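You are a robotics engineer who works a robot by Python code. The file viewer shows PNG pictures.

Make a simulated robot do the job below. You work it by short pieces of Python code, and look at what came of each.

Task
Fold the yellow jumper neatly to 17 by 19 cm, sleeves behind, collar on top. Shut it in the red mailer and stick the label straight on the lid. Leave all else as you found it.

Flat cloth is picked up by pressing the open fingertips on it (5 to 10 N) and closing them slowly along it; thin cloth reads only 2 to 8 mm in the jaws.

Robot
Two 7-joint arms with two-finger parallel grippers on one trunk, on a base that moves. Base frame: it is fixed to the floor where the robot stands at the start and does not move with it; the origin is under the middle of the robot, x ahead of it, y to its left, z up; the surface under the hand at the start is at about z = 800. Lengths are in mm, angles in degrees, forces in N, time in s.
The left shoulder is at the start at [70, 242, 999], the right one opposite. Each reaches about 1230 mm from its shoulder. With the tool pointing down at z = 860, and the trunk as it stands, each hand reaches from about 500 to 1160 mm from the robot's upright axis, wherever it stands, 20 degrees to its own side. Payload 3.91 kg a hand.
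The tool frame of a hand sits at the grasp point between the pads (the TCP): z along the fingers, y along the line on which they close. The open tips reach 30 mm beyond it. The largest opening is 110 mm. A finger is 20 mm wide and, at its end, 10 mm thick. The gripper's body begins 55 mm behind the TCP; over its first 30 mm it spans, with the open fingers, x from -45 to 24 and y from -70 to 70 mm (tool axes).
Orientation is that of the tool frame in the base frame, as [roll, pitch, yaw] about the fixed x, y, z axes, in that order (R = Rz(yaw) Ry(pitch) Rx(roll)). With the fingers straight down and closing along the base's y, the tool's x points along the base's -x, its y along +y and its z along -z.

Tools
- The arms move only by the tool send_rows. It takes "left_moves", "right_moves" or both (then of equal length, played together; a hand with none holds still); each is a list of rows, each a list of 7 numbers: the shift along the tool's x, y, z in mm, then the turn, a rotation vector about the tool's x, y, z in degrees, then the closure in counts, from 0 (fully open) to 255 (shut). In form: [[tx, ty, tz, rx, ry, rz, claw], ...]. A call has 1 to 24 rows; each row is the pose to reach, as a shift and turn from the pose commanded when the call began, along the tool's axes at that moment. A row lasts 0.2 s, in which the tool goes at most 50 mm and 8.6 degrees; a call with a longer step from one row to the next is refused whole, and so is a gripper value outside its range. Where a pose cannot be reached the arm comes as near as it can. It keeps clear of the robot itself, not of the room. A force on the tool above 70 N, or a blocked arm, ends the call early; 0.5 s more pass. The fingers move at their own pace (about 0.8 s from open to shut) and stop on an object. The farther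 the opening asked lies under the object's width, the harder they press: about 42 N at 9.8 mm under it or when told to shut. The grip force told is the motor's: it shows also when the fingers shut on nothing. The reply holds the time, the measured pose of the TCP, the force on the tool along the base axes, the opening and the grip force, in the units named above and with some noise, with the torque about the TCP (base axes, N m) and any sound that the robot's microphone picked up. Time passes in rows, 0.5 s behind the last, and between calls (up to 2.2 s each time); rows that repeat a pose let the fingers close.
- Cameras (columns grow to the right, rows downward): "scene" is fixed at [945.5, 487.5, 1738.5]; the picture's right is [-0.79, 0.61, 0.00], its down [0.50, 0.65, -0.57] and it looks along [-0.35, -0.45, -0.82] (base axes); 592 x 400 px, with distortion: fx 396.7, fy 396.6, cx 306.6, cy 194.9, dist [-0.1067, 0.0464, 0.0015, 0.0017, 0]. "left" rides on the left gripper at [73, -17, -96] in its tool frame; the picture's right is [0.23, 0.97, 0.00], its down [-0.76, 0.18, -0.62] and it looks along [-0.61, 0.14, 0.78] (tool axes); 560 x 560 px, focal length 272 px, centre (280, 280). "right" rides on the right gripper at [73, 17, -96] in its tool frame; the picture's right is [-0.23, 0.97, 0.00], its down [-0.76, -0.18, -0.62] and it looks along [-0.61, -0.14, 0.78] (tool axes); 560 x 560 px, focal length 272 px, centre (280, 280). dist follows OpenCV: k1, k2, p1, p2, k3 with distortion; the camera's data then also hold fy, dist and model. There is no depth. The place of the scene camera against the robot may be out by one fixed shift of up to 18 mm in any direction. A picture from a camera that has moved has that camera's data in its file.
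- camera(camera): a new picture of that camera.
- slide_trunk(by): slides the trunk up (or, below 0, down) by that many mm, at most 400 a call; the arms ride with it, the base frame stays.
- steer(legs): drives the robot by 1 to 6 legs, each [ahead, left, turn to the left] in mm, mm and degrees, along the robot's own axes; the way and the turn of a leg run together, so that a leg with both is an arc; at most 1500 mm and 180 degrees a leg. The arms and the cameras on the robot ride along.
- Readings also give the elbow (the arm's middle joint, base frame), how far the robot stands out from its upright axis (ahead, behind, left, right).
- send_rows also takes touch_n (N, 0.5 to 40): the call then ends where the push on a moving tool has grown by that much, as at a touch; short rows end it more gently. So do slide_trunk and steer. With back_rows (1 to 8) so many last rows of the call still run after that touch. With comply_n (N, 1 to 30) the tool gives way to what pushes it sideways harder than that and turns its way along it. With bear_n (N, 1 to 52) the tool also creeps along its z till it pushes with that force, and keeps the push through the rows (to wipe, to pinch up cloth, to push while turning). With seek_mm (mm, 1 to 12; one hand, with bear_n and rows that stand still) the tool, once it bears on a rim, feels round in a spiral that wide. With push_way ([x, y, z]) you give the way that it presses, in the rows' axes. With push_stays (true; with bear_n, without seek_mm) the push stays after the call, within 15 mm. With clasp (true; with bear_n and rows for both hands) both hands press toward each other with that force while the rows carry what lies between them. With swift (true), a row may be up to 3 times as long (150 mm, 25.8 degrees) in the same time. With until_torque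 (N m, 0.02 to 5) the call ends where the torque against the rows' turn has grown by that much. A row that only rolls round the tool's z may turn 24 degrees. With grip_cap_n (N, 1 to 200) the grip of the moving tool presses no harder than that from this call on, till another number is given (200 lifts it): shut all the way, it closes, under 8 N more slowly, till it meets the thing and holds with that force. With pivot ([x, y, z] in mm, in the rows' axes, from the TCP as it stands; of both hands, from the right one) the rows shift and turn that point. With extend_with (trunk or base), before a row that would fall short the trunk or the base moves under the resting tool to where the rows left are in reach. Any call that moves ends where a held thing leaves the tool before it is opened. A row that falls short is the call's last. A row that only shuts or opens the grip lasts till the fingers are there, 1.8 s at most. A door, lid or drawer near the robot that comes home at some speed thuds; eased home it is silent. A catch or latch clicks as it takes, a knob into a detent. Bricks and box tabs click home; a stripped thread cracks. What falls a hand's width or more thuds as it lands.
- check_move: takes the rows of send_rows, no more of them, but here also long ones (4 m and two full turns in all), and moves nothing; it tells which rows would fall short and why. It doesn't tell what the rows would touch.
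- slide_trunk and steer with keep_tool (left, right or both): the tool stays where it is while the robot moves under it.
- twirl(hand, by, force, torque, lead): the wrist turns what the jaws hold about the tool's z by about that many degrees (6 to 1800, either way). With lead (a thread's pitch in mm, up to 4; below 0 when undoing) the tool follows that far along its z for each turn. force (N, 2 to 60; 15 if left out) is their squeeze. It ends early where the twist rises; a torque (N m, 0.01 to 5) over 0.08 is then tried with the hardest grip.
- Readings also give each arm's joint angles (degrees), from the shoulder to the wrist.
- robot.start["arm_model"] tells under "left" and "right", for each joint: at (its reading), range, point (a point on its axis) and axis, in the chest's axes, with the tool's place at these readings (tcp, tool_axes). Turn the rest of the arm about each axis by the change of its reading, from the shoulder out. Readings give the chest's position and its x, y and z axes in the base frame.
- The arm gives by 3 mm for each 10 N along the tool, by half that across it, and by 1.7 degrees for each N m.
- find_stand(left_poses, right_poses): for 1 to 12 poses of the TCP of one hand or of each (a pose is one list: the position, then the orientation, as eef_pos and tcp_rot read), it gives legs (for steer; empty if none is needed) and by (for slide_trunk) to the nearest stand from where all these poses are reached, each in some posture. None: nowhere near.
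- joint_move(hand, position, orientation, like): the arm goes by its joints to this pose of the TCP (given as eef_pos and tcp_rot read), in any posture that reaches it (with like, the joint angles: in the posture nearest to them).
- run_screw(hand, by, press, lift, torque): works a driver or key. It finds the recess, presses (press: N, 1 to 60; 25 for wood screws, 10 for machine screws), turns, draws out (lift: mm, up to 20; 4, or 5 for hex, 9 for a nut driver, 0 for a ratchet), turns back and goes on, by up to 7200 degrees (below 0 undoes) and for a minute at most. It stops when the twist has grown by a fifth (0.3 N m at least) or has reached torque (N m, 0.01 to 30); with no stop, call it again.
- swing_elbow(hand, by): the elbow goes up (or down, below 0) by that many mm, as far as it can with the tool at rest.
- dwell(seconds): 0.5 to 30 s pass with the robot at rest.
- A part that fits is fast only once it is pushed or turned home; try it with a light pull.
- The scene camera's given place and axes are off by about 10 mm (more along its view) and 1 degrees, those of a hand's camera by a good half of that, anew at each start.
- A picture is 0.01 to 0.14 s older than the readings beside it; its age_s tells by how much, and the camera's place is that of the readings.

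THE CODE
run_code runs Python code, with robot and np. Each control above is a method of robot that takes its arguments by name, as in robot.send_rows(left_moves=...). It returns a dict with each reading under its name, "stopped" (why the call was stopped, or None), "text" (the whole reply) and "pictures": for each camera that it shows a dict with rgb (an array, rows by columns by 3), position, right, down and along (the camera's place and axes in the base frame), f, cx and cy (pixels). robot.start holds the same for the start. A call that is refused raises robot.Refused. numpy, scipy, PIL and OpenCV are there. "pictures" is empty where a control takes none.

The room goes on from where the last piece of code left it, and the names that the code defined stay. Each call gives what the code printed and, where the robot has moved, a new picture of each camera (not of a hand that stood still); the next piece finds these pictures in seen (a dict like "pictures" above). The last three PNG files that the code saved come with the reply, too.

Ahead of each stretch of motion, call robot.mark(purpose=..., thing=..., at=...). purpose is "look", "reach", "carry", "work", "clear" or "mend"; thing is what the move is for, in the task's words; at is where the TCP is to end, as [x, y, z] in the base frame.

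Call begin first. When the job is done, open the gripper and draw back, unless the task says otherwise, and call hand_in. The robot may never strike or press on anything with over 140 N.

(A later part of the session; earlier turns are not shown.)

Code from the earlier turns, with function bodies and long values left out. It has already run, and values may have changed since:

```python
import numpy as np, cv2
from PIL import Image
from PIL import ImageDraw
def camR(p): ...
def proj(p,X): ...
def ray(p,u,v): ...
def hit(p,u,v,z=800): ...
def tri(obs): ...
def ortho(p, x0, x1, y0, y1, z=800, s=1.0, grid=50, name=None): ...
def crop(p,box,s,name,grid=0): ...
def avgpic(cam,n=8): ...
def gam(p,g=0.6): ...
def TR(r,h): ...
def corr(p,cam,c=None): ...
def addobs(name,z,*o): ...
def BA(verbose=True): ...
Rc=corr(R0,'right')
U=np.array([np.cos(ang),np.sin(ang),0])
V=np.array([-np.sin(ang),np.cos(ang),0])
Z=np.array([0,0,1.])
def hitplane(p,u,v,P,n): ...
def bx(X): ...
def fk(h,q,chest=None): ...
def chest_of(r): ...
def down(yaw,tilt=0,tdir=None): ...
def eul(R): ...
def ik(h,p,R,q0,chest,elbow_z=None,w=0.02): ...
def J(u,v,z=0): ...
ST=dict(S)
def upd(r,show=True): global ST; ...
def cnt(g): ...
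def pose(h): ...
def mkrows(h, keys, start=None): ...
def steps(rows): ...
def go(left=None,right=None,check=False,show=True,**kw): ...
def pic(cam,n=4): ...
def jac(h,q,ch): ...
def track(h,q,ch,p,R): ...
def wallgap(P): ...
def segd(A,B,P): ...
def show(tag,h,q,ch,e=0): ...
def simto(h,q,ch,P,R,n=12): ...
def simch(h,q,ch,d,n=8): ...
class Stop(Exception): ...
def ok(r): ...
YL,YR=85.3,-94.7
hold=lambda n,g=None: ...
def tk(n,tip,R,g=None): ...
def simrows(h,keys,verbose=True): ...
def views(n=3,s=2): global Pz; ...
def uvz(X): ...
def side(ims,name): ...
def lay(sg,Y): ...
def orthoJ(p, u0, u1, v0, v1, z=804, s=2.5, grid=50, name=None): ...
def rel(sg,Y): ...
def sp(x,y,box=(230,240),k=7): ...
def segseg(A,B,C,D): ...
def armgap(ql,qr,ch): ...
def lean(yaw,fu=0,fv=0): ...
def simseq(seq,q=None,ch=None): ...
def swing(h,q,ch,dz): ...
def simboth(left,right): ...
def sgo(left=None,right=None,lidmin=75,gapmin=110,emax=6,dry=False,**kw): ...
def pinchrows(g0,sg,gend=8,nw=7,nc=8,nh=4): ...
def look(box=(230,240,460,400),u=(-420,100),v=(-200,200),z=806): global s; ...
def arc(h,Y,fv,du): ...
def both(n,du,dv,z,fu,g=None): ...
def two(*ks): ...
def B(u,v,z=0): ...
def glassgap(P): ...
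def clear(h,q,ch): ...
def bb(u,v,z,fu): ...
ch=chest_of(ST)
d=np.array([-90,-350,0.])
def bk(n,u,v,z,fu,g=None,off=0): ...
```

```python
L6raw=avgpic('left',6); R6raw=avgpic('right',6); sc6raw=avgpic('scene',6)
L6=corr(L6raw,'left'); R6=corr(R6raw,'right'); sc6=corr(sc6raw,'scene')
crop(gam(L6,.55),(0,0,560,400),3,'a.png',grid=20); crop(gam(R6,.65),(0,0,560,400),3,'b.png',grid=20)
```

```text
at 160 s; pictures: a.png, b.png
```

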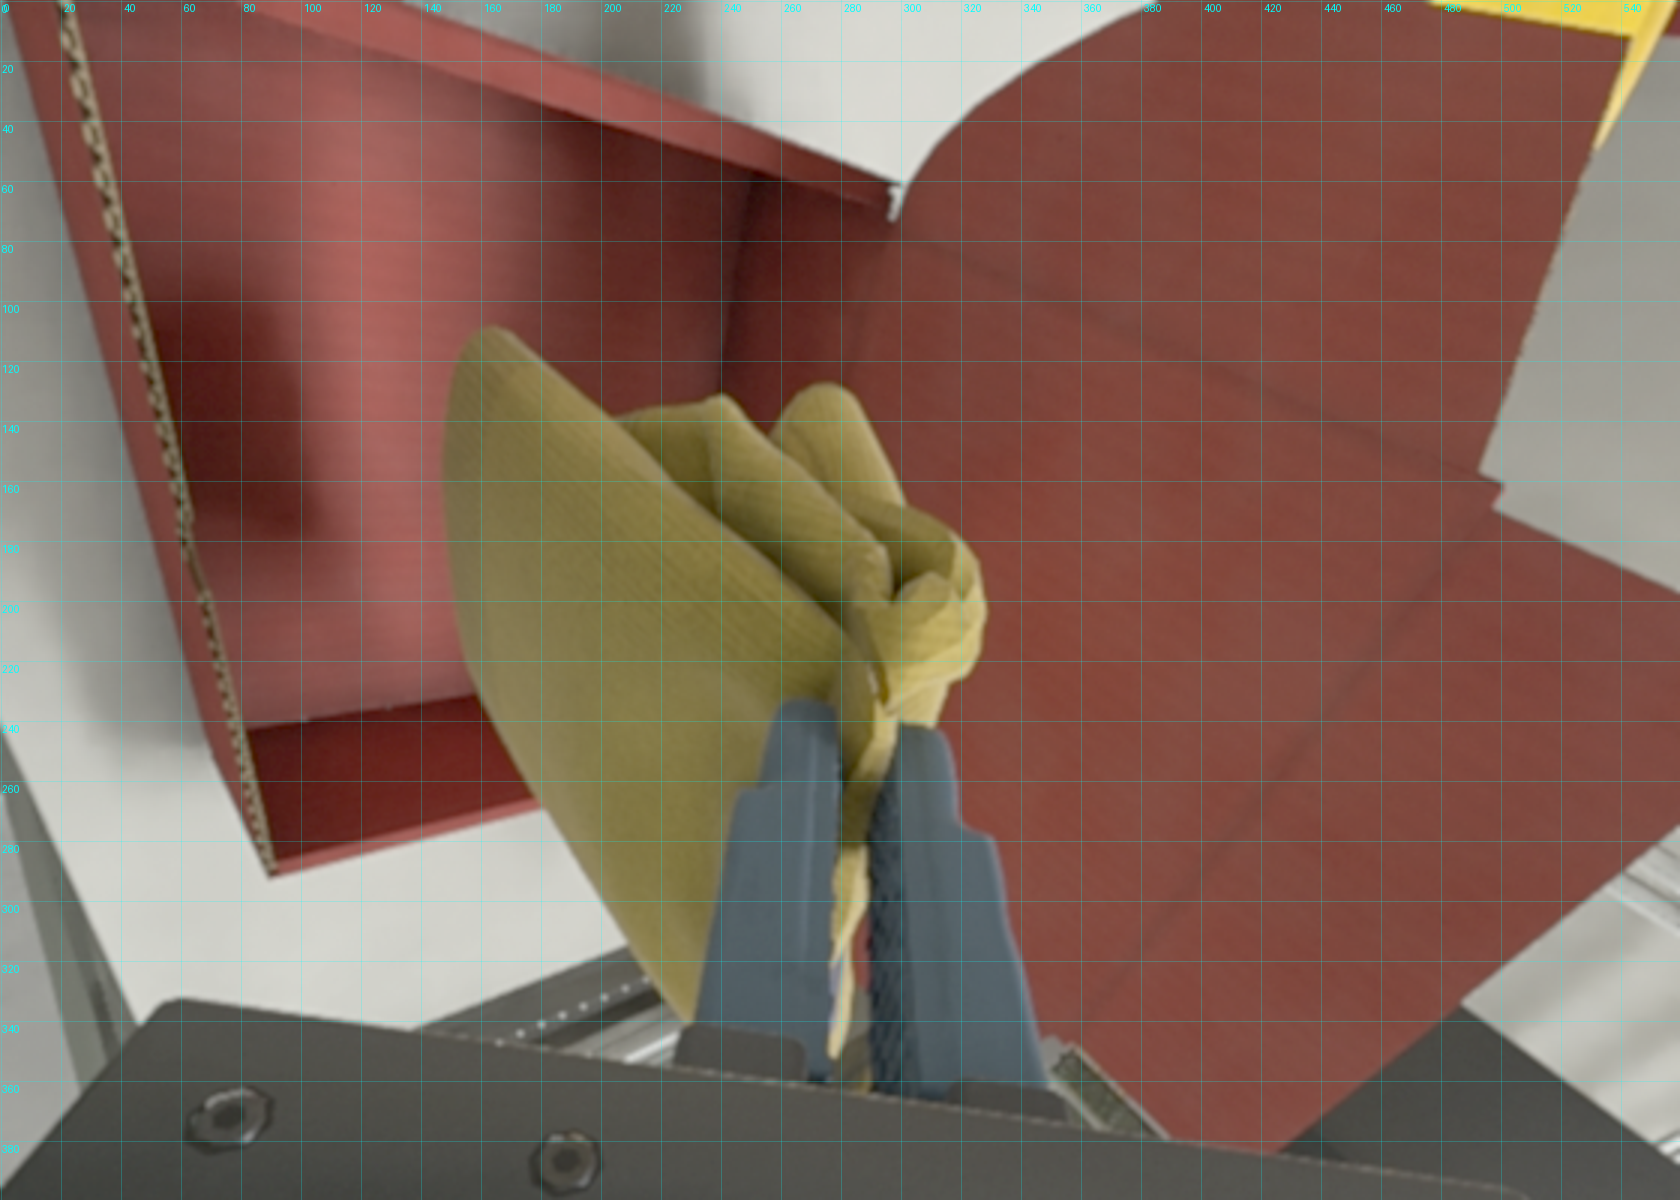

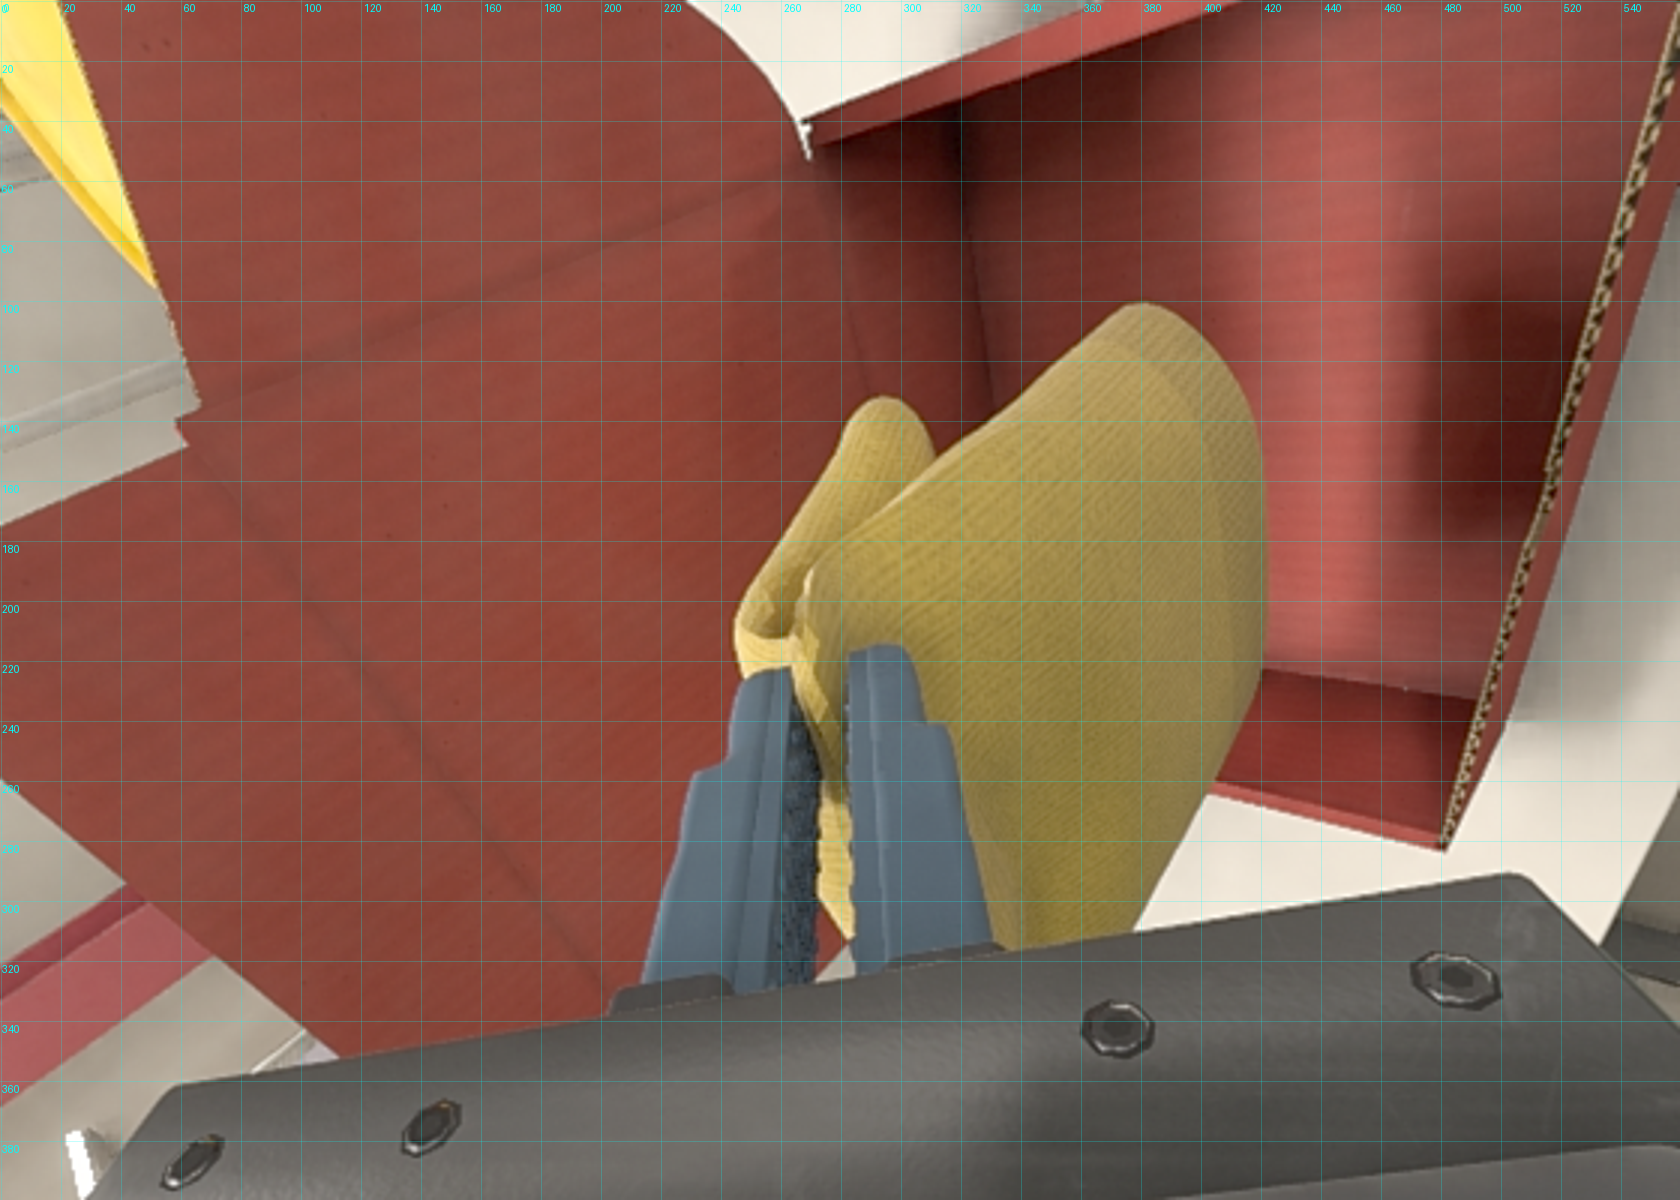

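```python
for n,o in dict(FRtop=[(L6,89.3,292.3),(sc6,260.5,103.3)],FLtop=[(R6,481.3,283.5),(sc6,306.7,158.5)],FLb=[(R6,501,243),(sc6,306.5,177)],notchR=[(R6,58,139),(sc6,170.7,72)],notchL=[(L6,501,161.5),(sc6,210.5,130.5)],
   BLtop=[(L6,299,61),(Rc,269,321)],hemL=[(L6,163,108),(sc6,270.5,150)],shL=[(L6,275,127),(sc6,254.5,140.5)],shR=[(R6,294,131.5),(sc6,222.3,106.5)]).items():
    X_,e=tri(o); print(n,bx(X_),e)
def orthoP(p,O,ax,ay,x0,x1,y0,y1,s=2.5,grid=25,name=None):
    # picture right = ax, up = ay
    W=int((x1-x0)*s);H=int((y1-y0)*s)
    xs=x0+(np.arange(W)+.5)/s; ys=y1-(np.arange(H)+.5)/s
    Y,Xx=np.meshgrid(ys,xs,indexing='ij')
    uv=proj(p,O+Xx.reshape(-1,1)*ax+Y.reshape(-1,1)*ay).astype(np.float32)
    im=Image.fromarray(cv2.remap(p['rgb'],uv[:,0].reshape(H,W),uv[:,1].reshape(H,W),cv2.INTER_CUBIC))
    d=ImageDraw.Draw(im,'RGBA')
    if grid:
        for x in np.arange(np.ceil(x0/grid)*grid,x1+1,grid):
            d.line([((x-x0)*s,0),((x-x0)*s,H)],fill=(0,255,255,70)); d.text(((x-x0)*s+2,2),str(int(x)),fill=(0,255,255,255))
        for y in np.arange(np.ceil(y0/grid)*grid,y1+1,grid):
            d.line([(0,(y1-y)*s),(W,(y1-y)*s)],fill=(0,255,255,70)); d.text((2,(y1-y)*s),str(int(y)),fill=(0,255,255,255))
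    if name: im.save(name)
    return im
side([orthoP(gam(L6,.55),B(-3,0,0),-V,Z,-225,50,50,430,s=3),orthoP(gam(R6,.65),B(-3,0,0),-V,Z,-50,225,50,430,s=3)],'a.png')
side([orthoP(gam(L6,.55),B(0,0,88),-V,U,-160,160,-260,20,s=3),orthoP(gam(R6,.65),B(0,0,88),-V,U,-160,160,-260,20,s=3)],'b.png')
```

```text
FRtop [-239.6 -141.3   81.4] [array([-0.4, -1.1]), array([-0.2, -0.4])]
FLtop [-238.4  132.5   88.4] [array([-0.9, -0.6]), array([ 0.4, -0.1])]
FLb [-238.   134.2    4.4] [array([-1.4, -0.7]), array([ 0.6, -0.2])]
notchR [   0.6 -124.5  321.5] [array([2.2, 0.5]), array([-0.3, -0.4])]
notchL [  0.5 118.5 324.2] [array([0.2, 1.5]), array([0.2, 0.5])]
BLtop [  8.8 129.9  80.9] [array([ 0.4, -0. ]), array([-0.2, -0.5])]
hemL [-160.1   71.   110.9] [array([1.8, 2.8]), array([0.7, 0.5])]
shL [-110.    88.8  196. ] [array([1.3, 3.5]), array([0.7, 0.7])]
shR [-97.4 -76.9 189.4] [array([-1.6, -0.8]), array([0.5, 0.2])]
at 160 s; pictures: a.png, b.png
```

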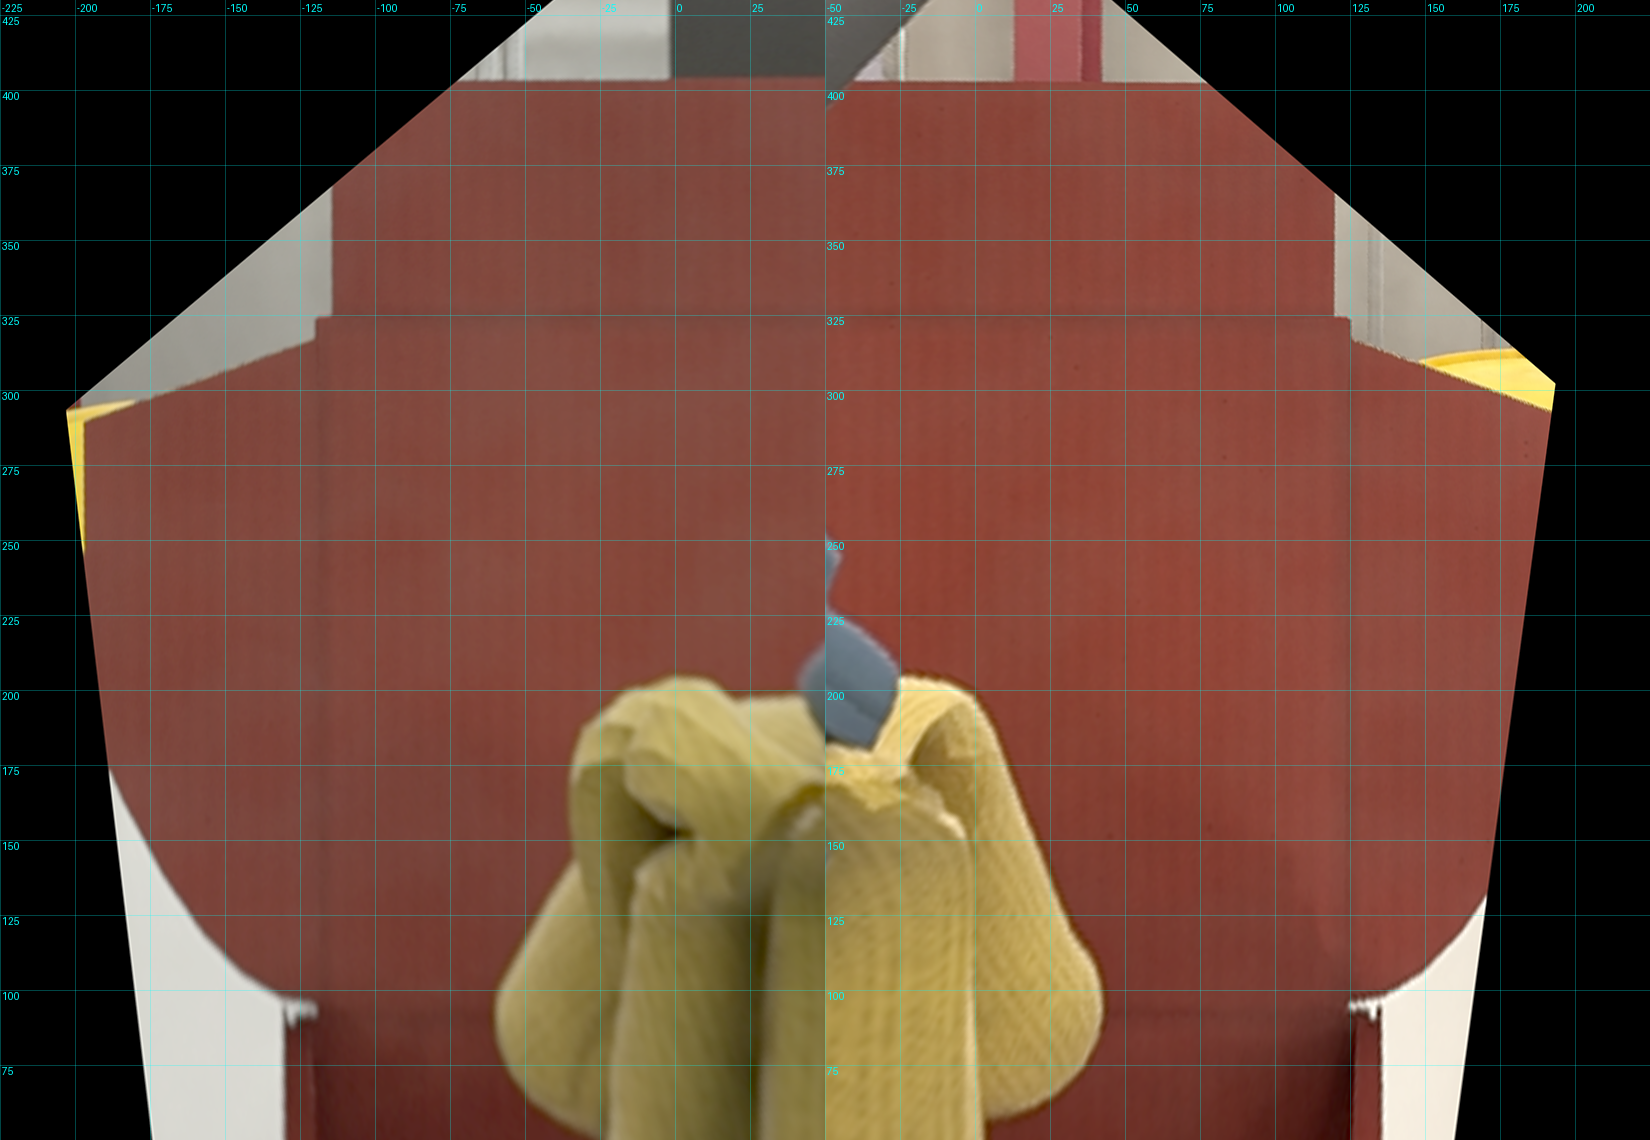

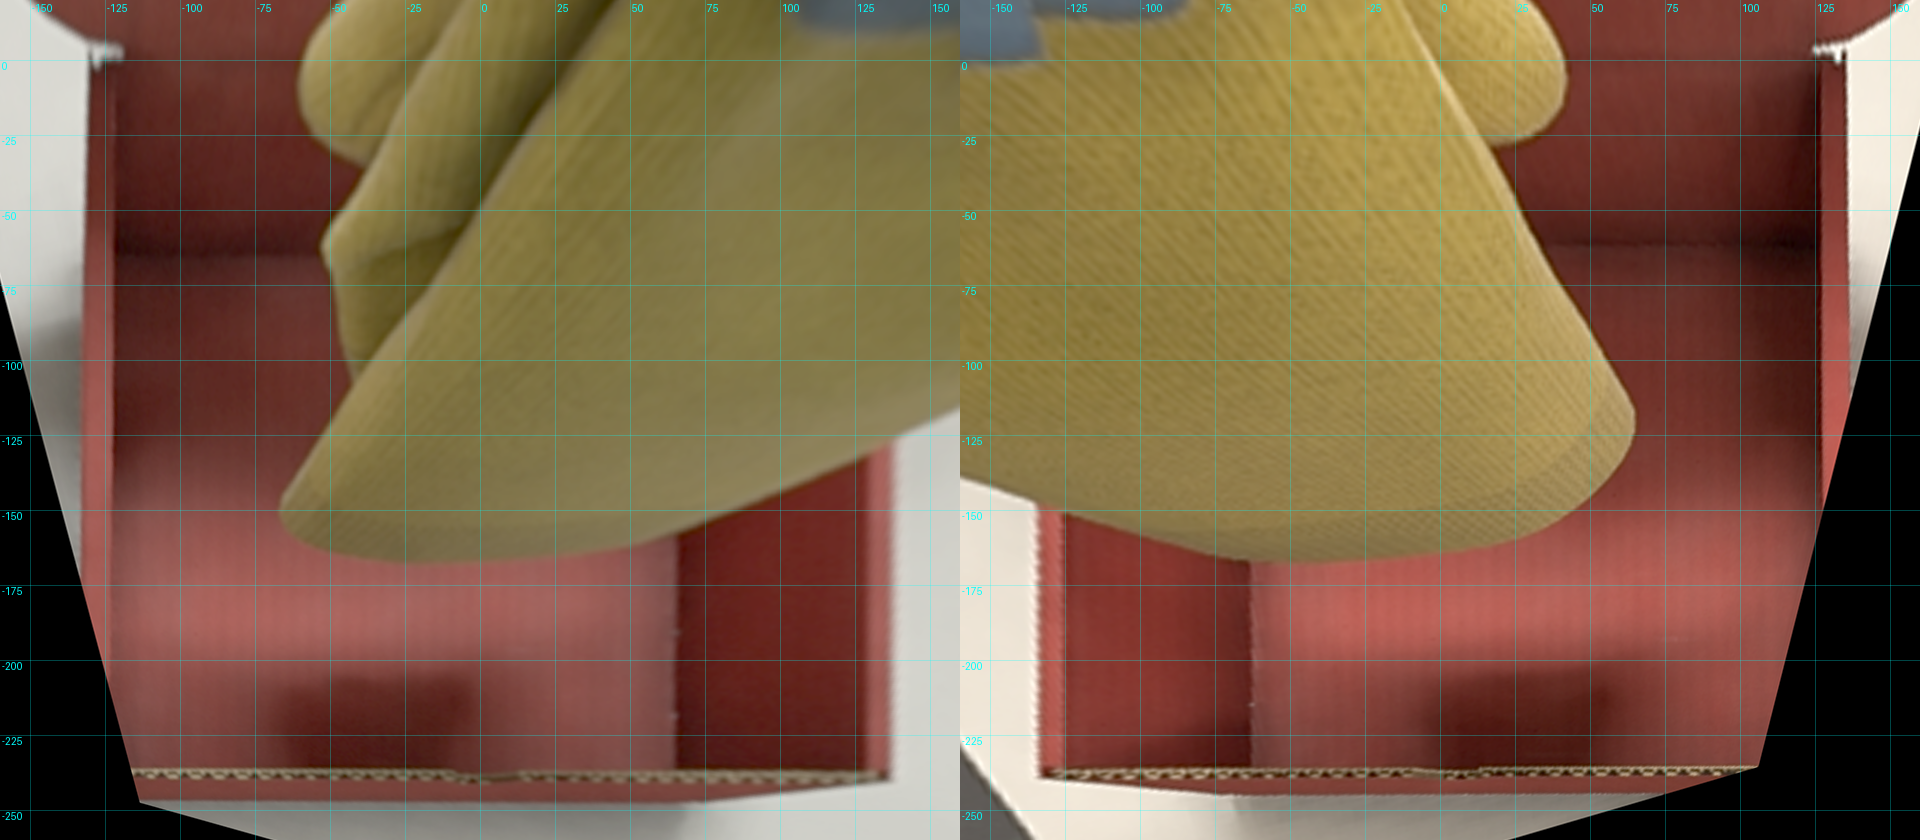

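```python
def bb(u,v,z,fu): return ((B(u-4.5,v+58.5-9,z),lean(YL,fu,-4)),(B(u+4.5,v-58.5-9,z),lean(YR,fu,4)))
robot.mark(purpose='carry',thing='yellow jumper',at=list(B(-195,-9,50)))
sgo(**two(bk(7,-110,0,222,46),bk(13,-52,0,200,48),bk(16,-50,0,186,48),bk(20,-74,0,162,45),bk(24,-92,0,122,40)),lidmin=45)
views(); crop(gam(Pz['scene'],.8),(160,60,340,230),7,'a.png',grid=20)
```

```text
sim left steps 16.1 1.4 q [19, 11, -39, 114, 0, -86, -52] elb [181, 188, 875] wall 517 lid 83 err 0.3
sim right steps 16.0 1.4 q [15, 22, -30, 119, 4, -86, -47] elb [145, -565, 885] wall 377 lid 74 err 0.3
arm gap 125
t 165.4 stopped: None
  left [624.9, -148.9, 944.9] [139.9, 4.1, 85.1] F [-0.2, 0.2, -0.6] gap 7.7 26.0 q [19, 11, -39, 114, 0, -86, -52] elb [181.0, 194.0, 874.0]
  right [624.9, -269.4, 944.8] [-140.1, 4.1, -94.8] F [0.2, 0.2, -0.2] gap 7.7 30.6 q [15, 22, -30, 119, 4, -86, -47] elb [146.0, -562.0, 888.0]
   left joints allow a turn about the tool's z of: [220.0, -50.0] | right joints allow a turn about the tool's z of: [80.0, -210.0] | robot x, y, heading: [-90.1, -132.8, 0.4] | stops so far: 2
at 166 s; pictures: scene, right, left, a.png
```

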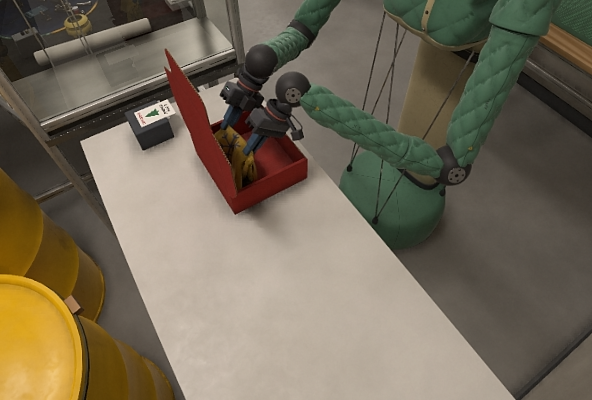

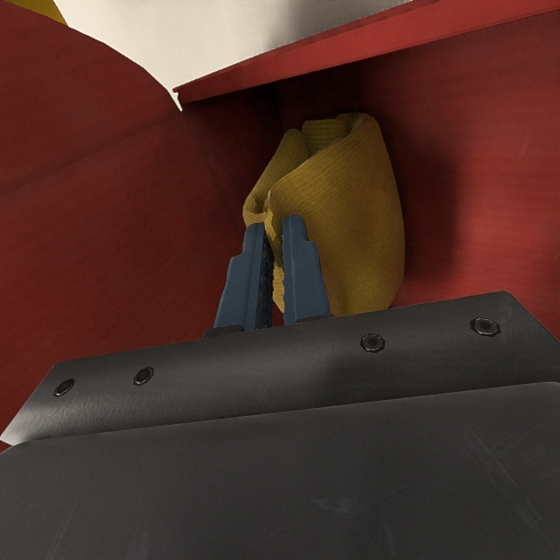

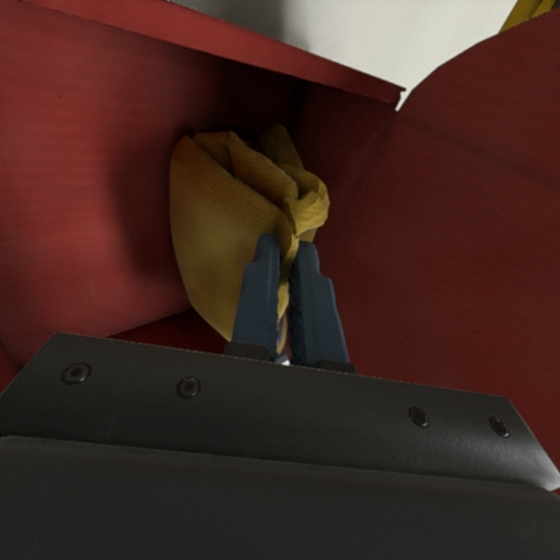

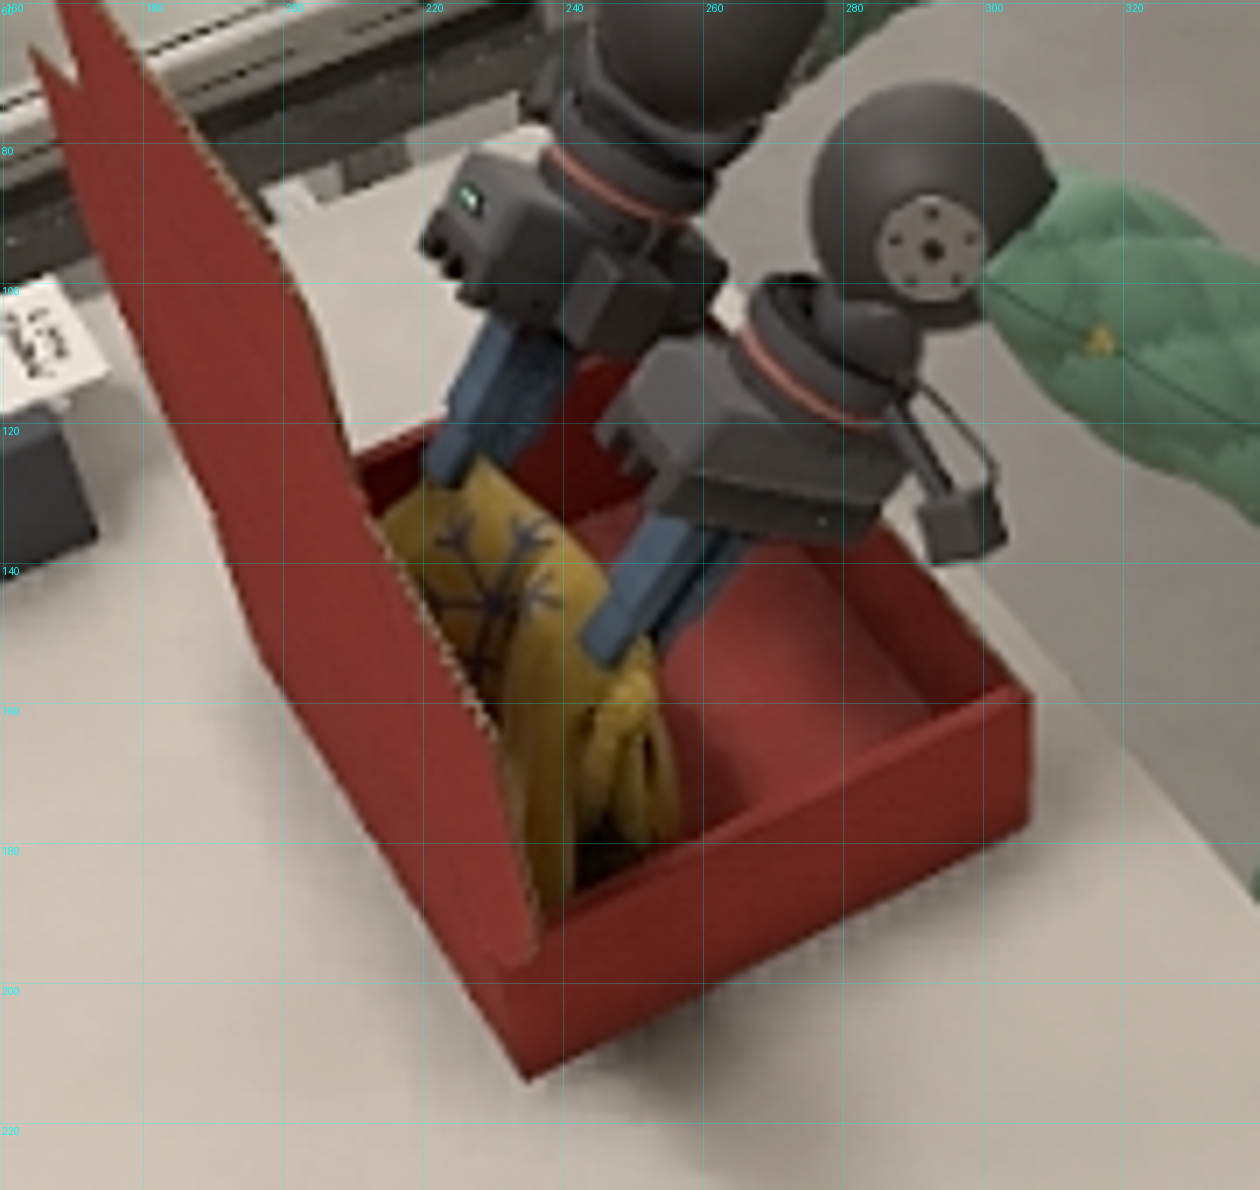

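```python
side([crop(gam(Pz['left'],.5),(140,60,420,360),3.3,None,grid=20),crop(gam(Pz['right'],.55),(160,60,440,340),3.3,None,grid=20)],'a.png')
side([orthoP(gam(Pz['left'],.5),B(0,0,8),-V,U,-130,60,-160,20,s=4),orthoP(gam(Pz['right'],.55),B(0,0,8),-V,U,-60,130,-160,20,s=4)],'b.png')
```

```text
at 166 s; pictures: a.png, b.png
```

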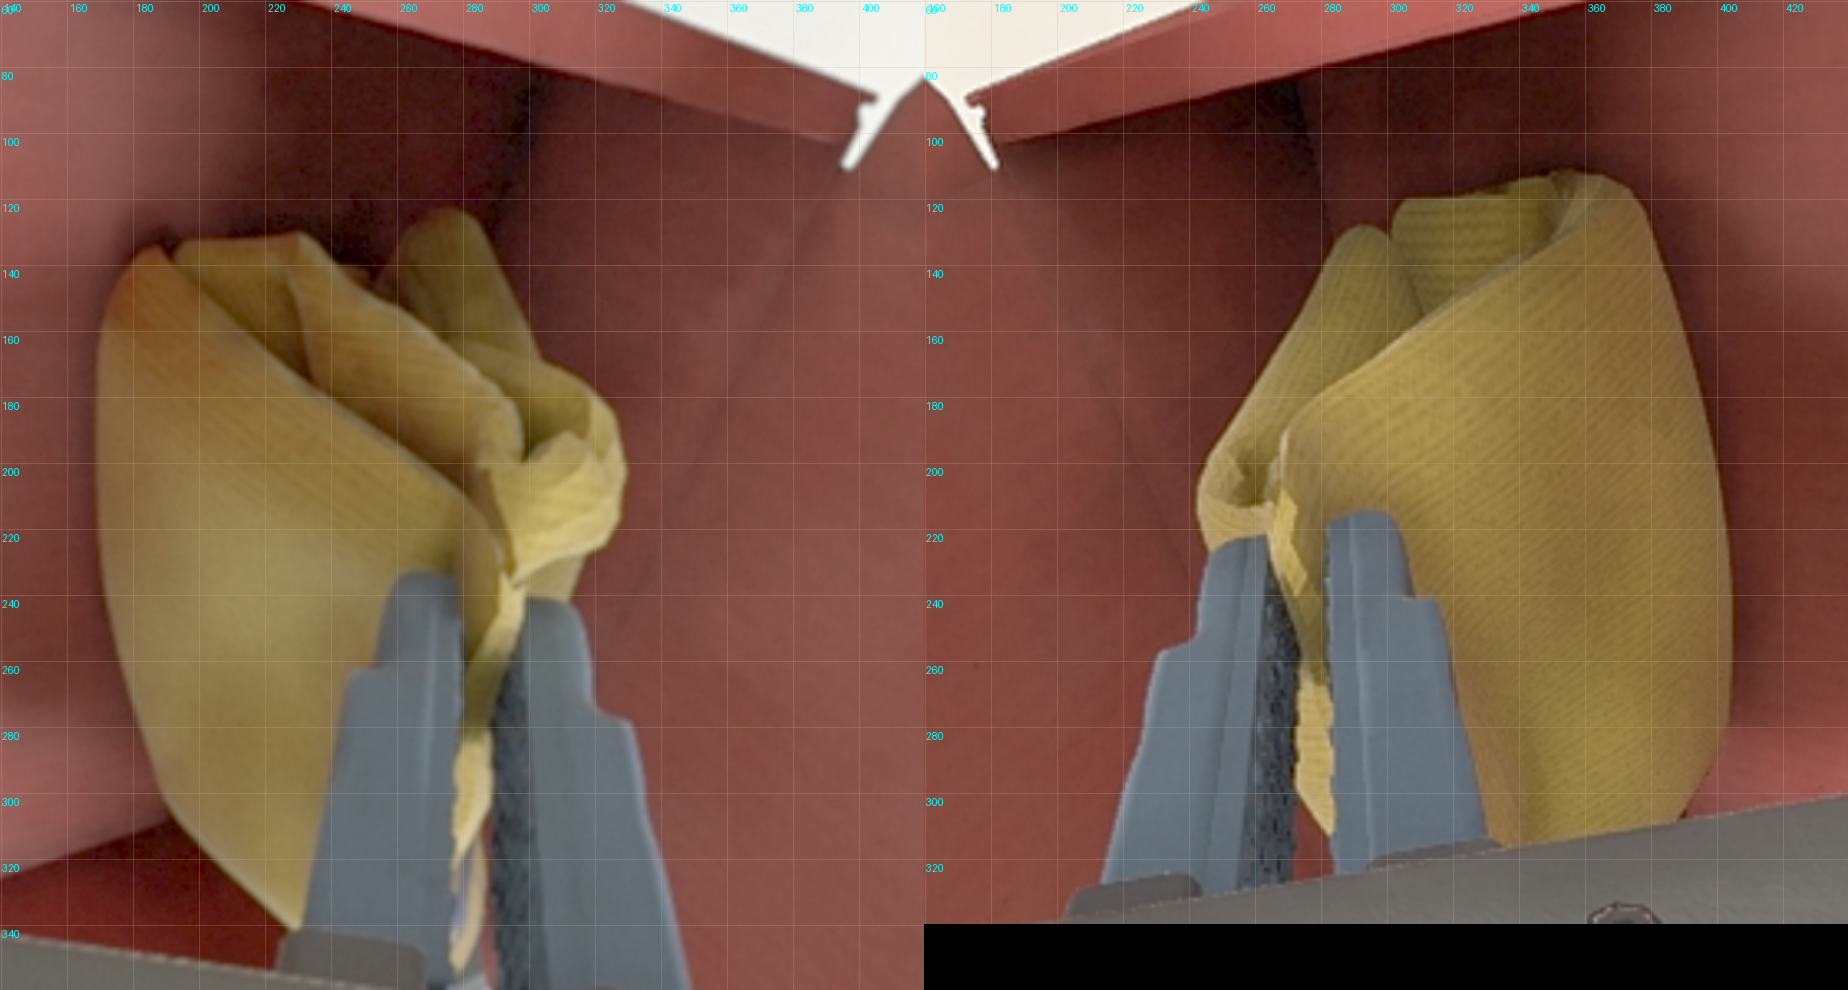

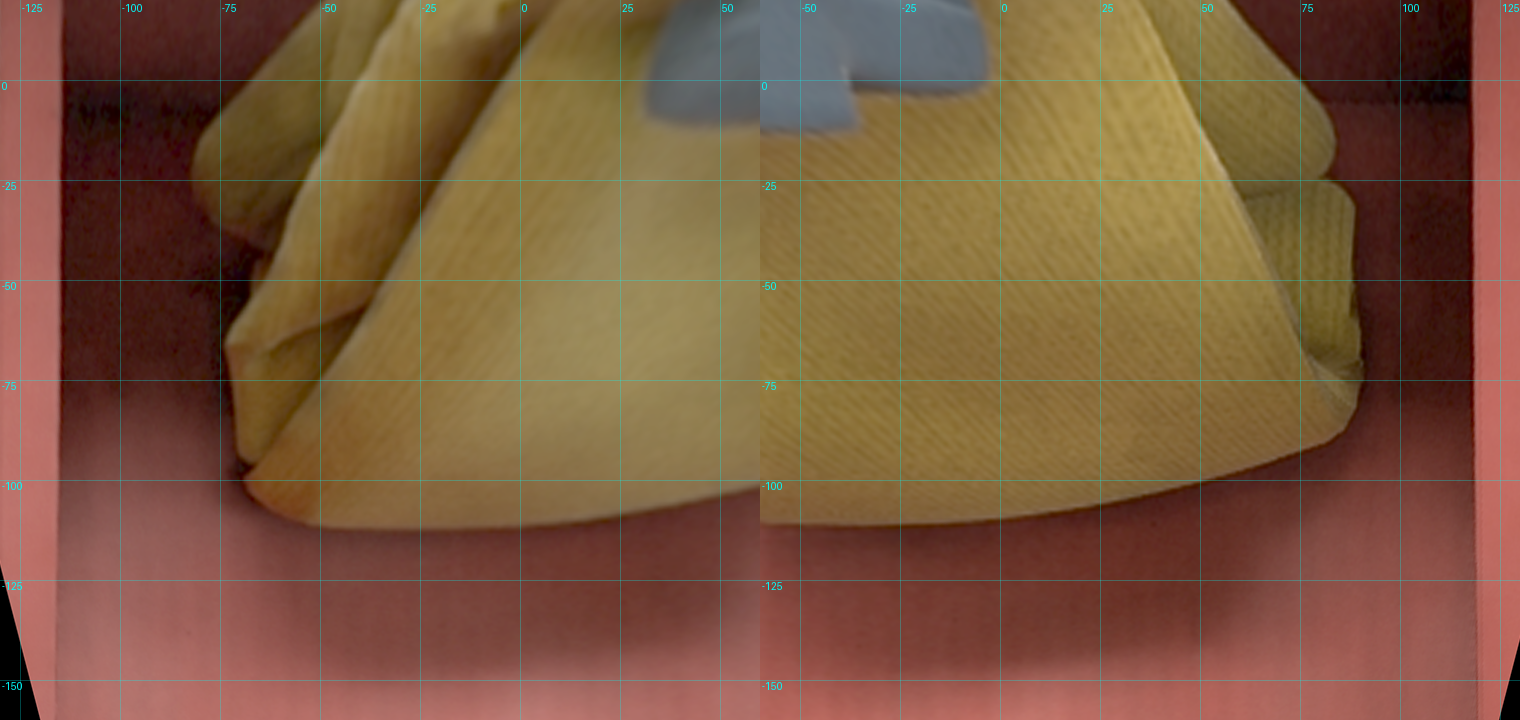

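```python
sgo(**two(bk(4,-124,0,101,36),bk(9,-160,0,64,27),bk(13,-180,0,38,18),bk(16,-185,0,24,13)),lidmin=45)
views(); crop(gam(Pz['scene'],.8),(160,60,340,230),7,'a.png',grid=20)
side([orthoP(gam(Pz['left'],.5),B(0,0,15),-V,U,-130,60,-250,20,s=4),orthoP(gam(Pz['right'],.55),B(0,0,15),-V,U,-60,130,-250,20,s=4)],'b.png')
```

```text
sim left steps 9.9 2.4 q [15, 10, -37, 111, 13, -103, -53] elb [146, 178, 860] wall 519 lid 129 err 0.2
sim right steps 9.9 2.4 q [11, 21, -29, 116, 20, -101, -49] elb [113, -553, 872] wall 375 lid 120 err 0.2
arm gap 126
t 169.3 stopped: None
  left [545.1, -143.4, 853.5] [167.0, 4.0, 85.6] F [-0.1, 0.0, 1.5] gap 7.5 24.8 q [15, 9, -36, 110, 13, -103, -54] elb [143.0, 176.0, 857.0]
  right [543.3, -265.2, 853.9] [-166.9, 4.0, -94.4] F [0.1, 0.2, 3.0] gap 7.5 29.3 q [11, 21, -29, 116, 20, -101, -49] elb [112.0, -552.0, 874.0]
   left joints allow a turn about the tool's z of: [190.0, -60.0] | right joints allow a turn about the tool's z of: [90.0, -190.0] | robot x, y, heading: [-90.1, -132.8, 0.4] | stops so far: 2
at 170 s; pictures: scene, right, left, a.png, b.png
```

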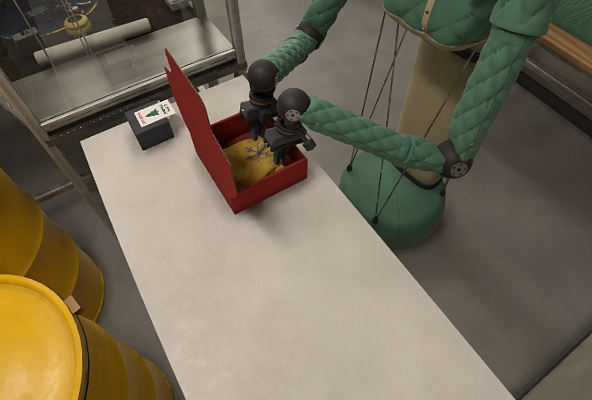

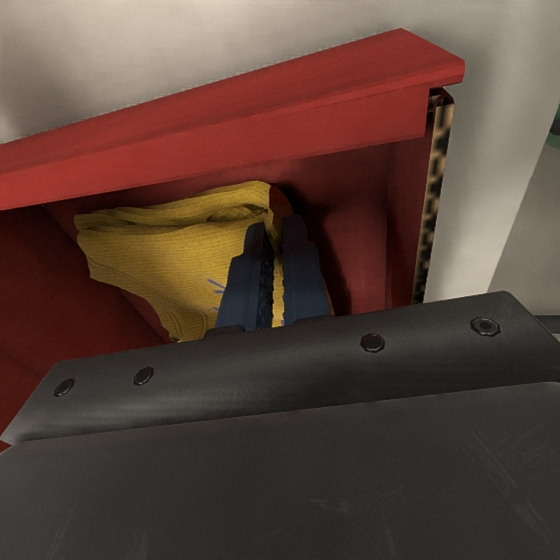

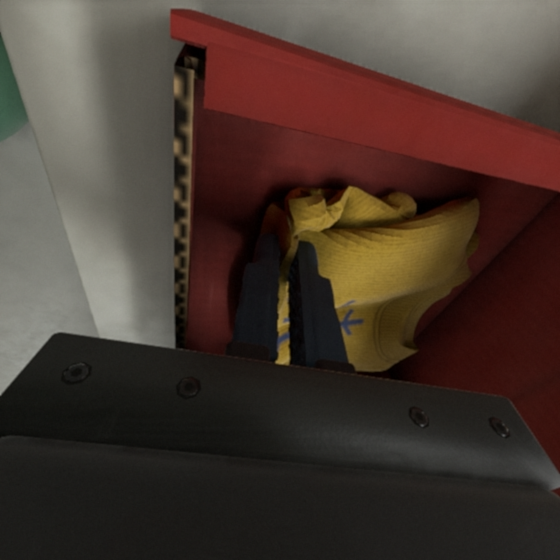

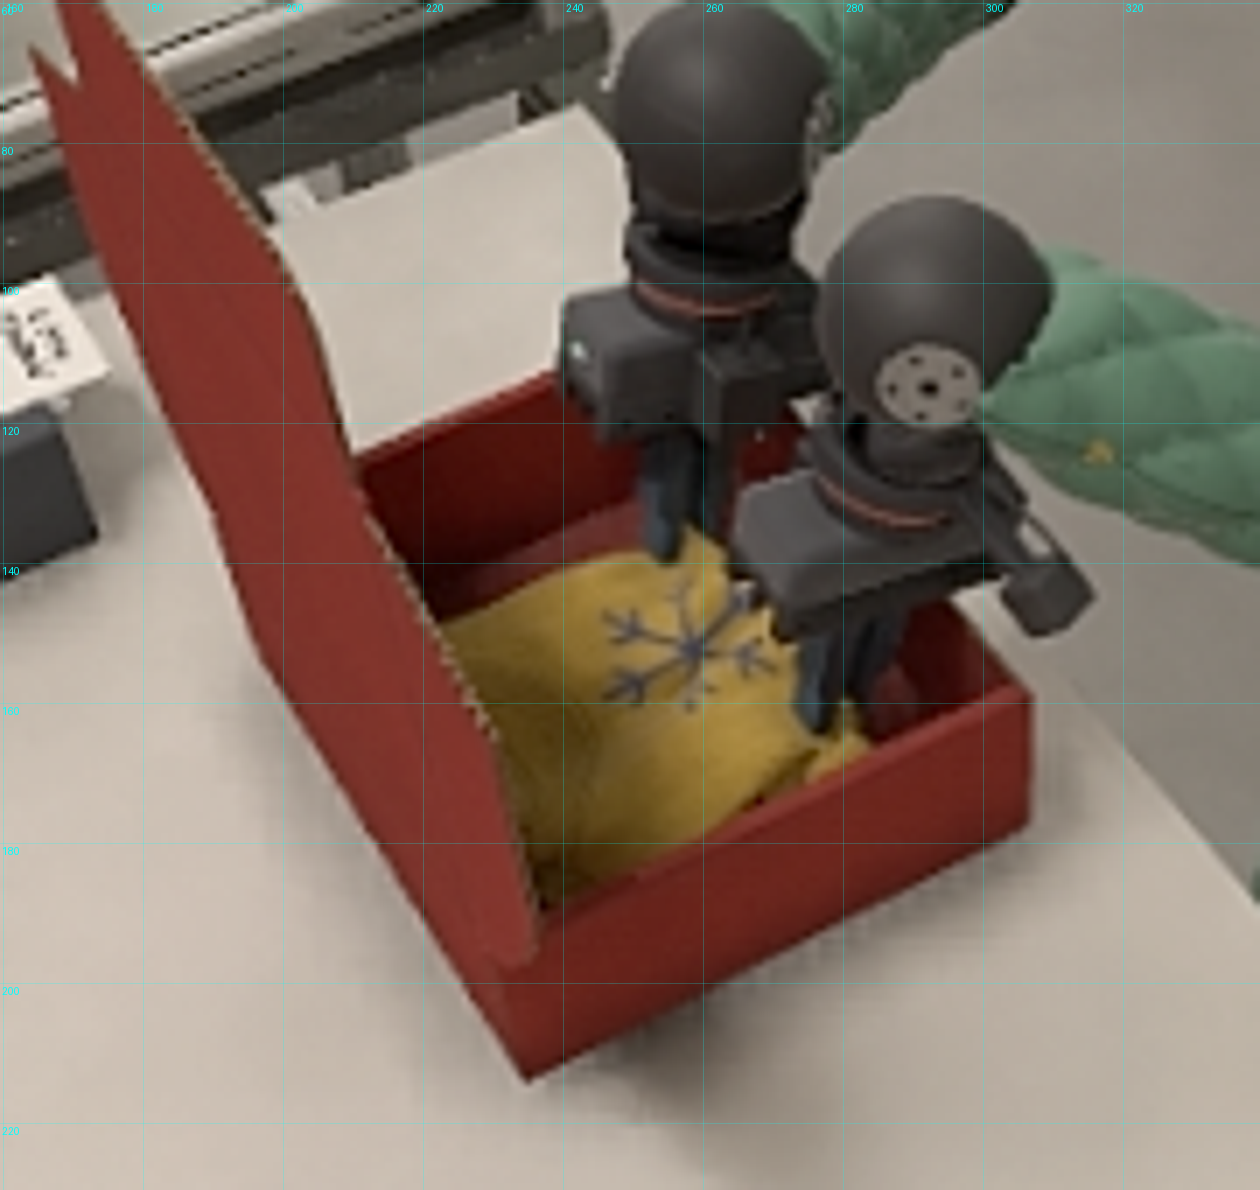

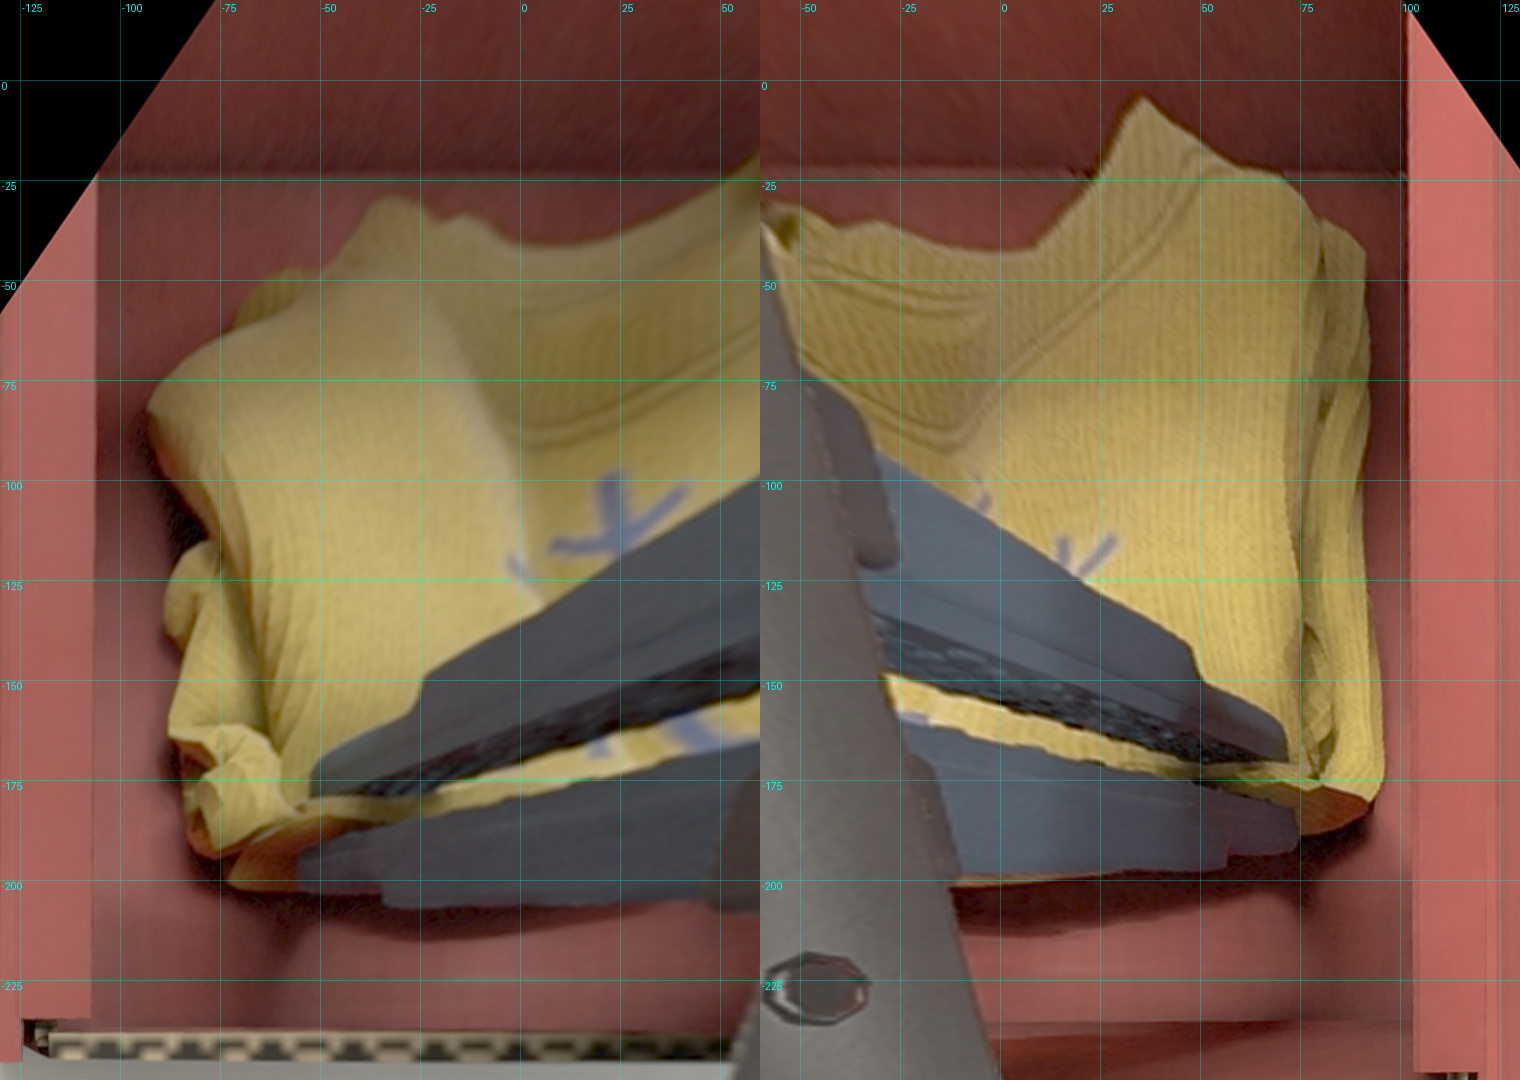

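```python
robot.mark(purpose='clear',thing='yellow jumper',at=list(B(-170,90,230)))
def sym(n,u,v,z,fu,fv,g=None,du=0):
    return (tk(n,B(u-du,v-2.3,z),lean(YL,fu,-fv),g), tk(n,B(u+du,-v-2.3,z),lean(YR,fu,fv),g))
sgo(**two(bk(3,-181,0,29,13,22),bk(7,-179,0,62,13,30),bk(10,-176,0,104,18,30),sym(17,-140,85,190,26,8,30)),lidmin=45)
views(4); crop(gam(Pz['scene'],.8),(160,60,340,230),7,'a.png',grid=20)
side([orthoP(gam(Pz['left'],.5),B(0,0,15),-V,U,-130,130,-250,20,s=3.6),orthoP(gam(Pz['right'],.55),B(0,0,15),-V,U,-130,130,-250,20,s=3.6)],'b.png')
```

```text
sim left steps 16.1 2.1 q [22, 10, -31, 120, 15, -106, -54] elb [208, 181, 886] wall 521 lid 157 err 0.2
sim right steps 14.7 2.1 q [18, 22, -23, 126, 21, -105, -48] elb [172, -563, 896] wall 342 lid 157 err 0.2
arm gap 128
t 173.6 stopped: None
  left [591.9, -112.1, 1016.2] [154.2, 7.8, 85.1] F [0.0, 0.5, -0.3] gap 30.6 0.0 q [22, 10, -31, 120, 15, -106, -54] elb [209.0, 186.0, 885.0]
  right [576.6, -288.4, 1016.0] [-154.0, 8.0, -94.9] F [-0.6, 0.5, -0.2] gap 30.6 0.1 q [18, 22, -24, 126, 21, -105, -48] elb [170.0, -561.0, 896.0]
   left joints allow a turn about the tool's z of: [210.0, -50.0] | right joints allow a turn about the tool's z of: [90.0, -160.0] | robot x, y, heading: [-90.1, -132.8, 0.4] | stops so far: 2
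at 174 s; pictures: scene, right, left, a.png, b.png
```

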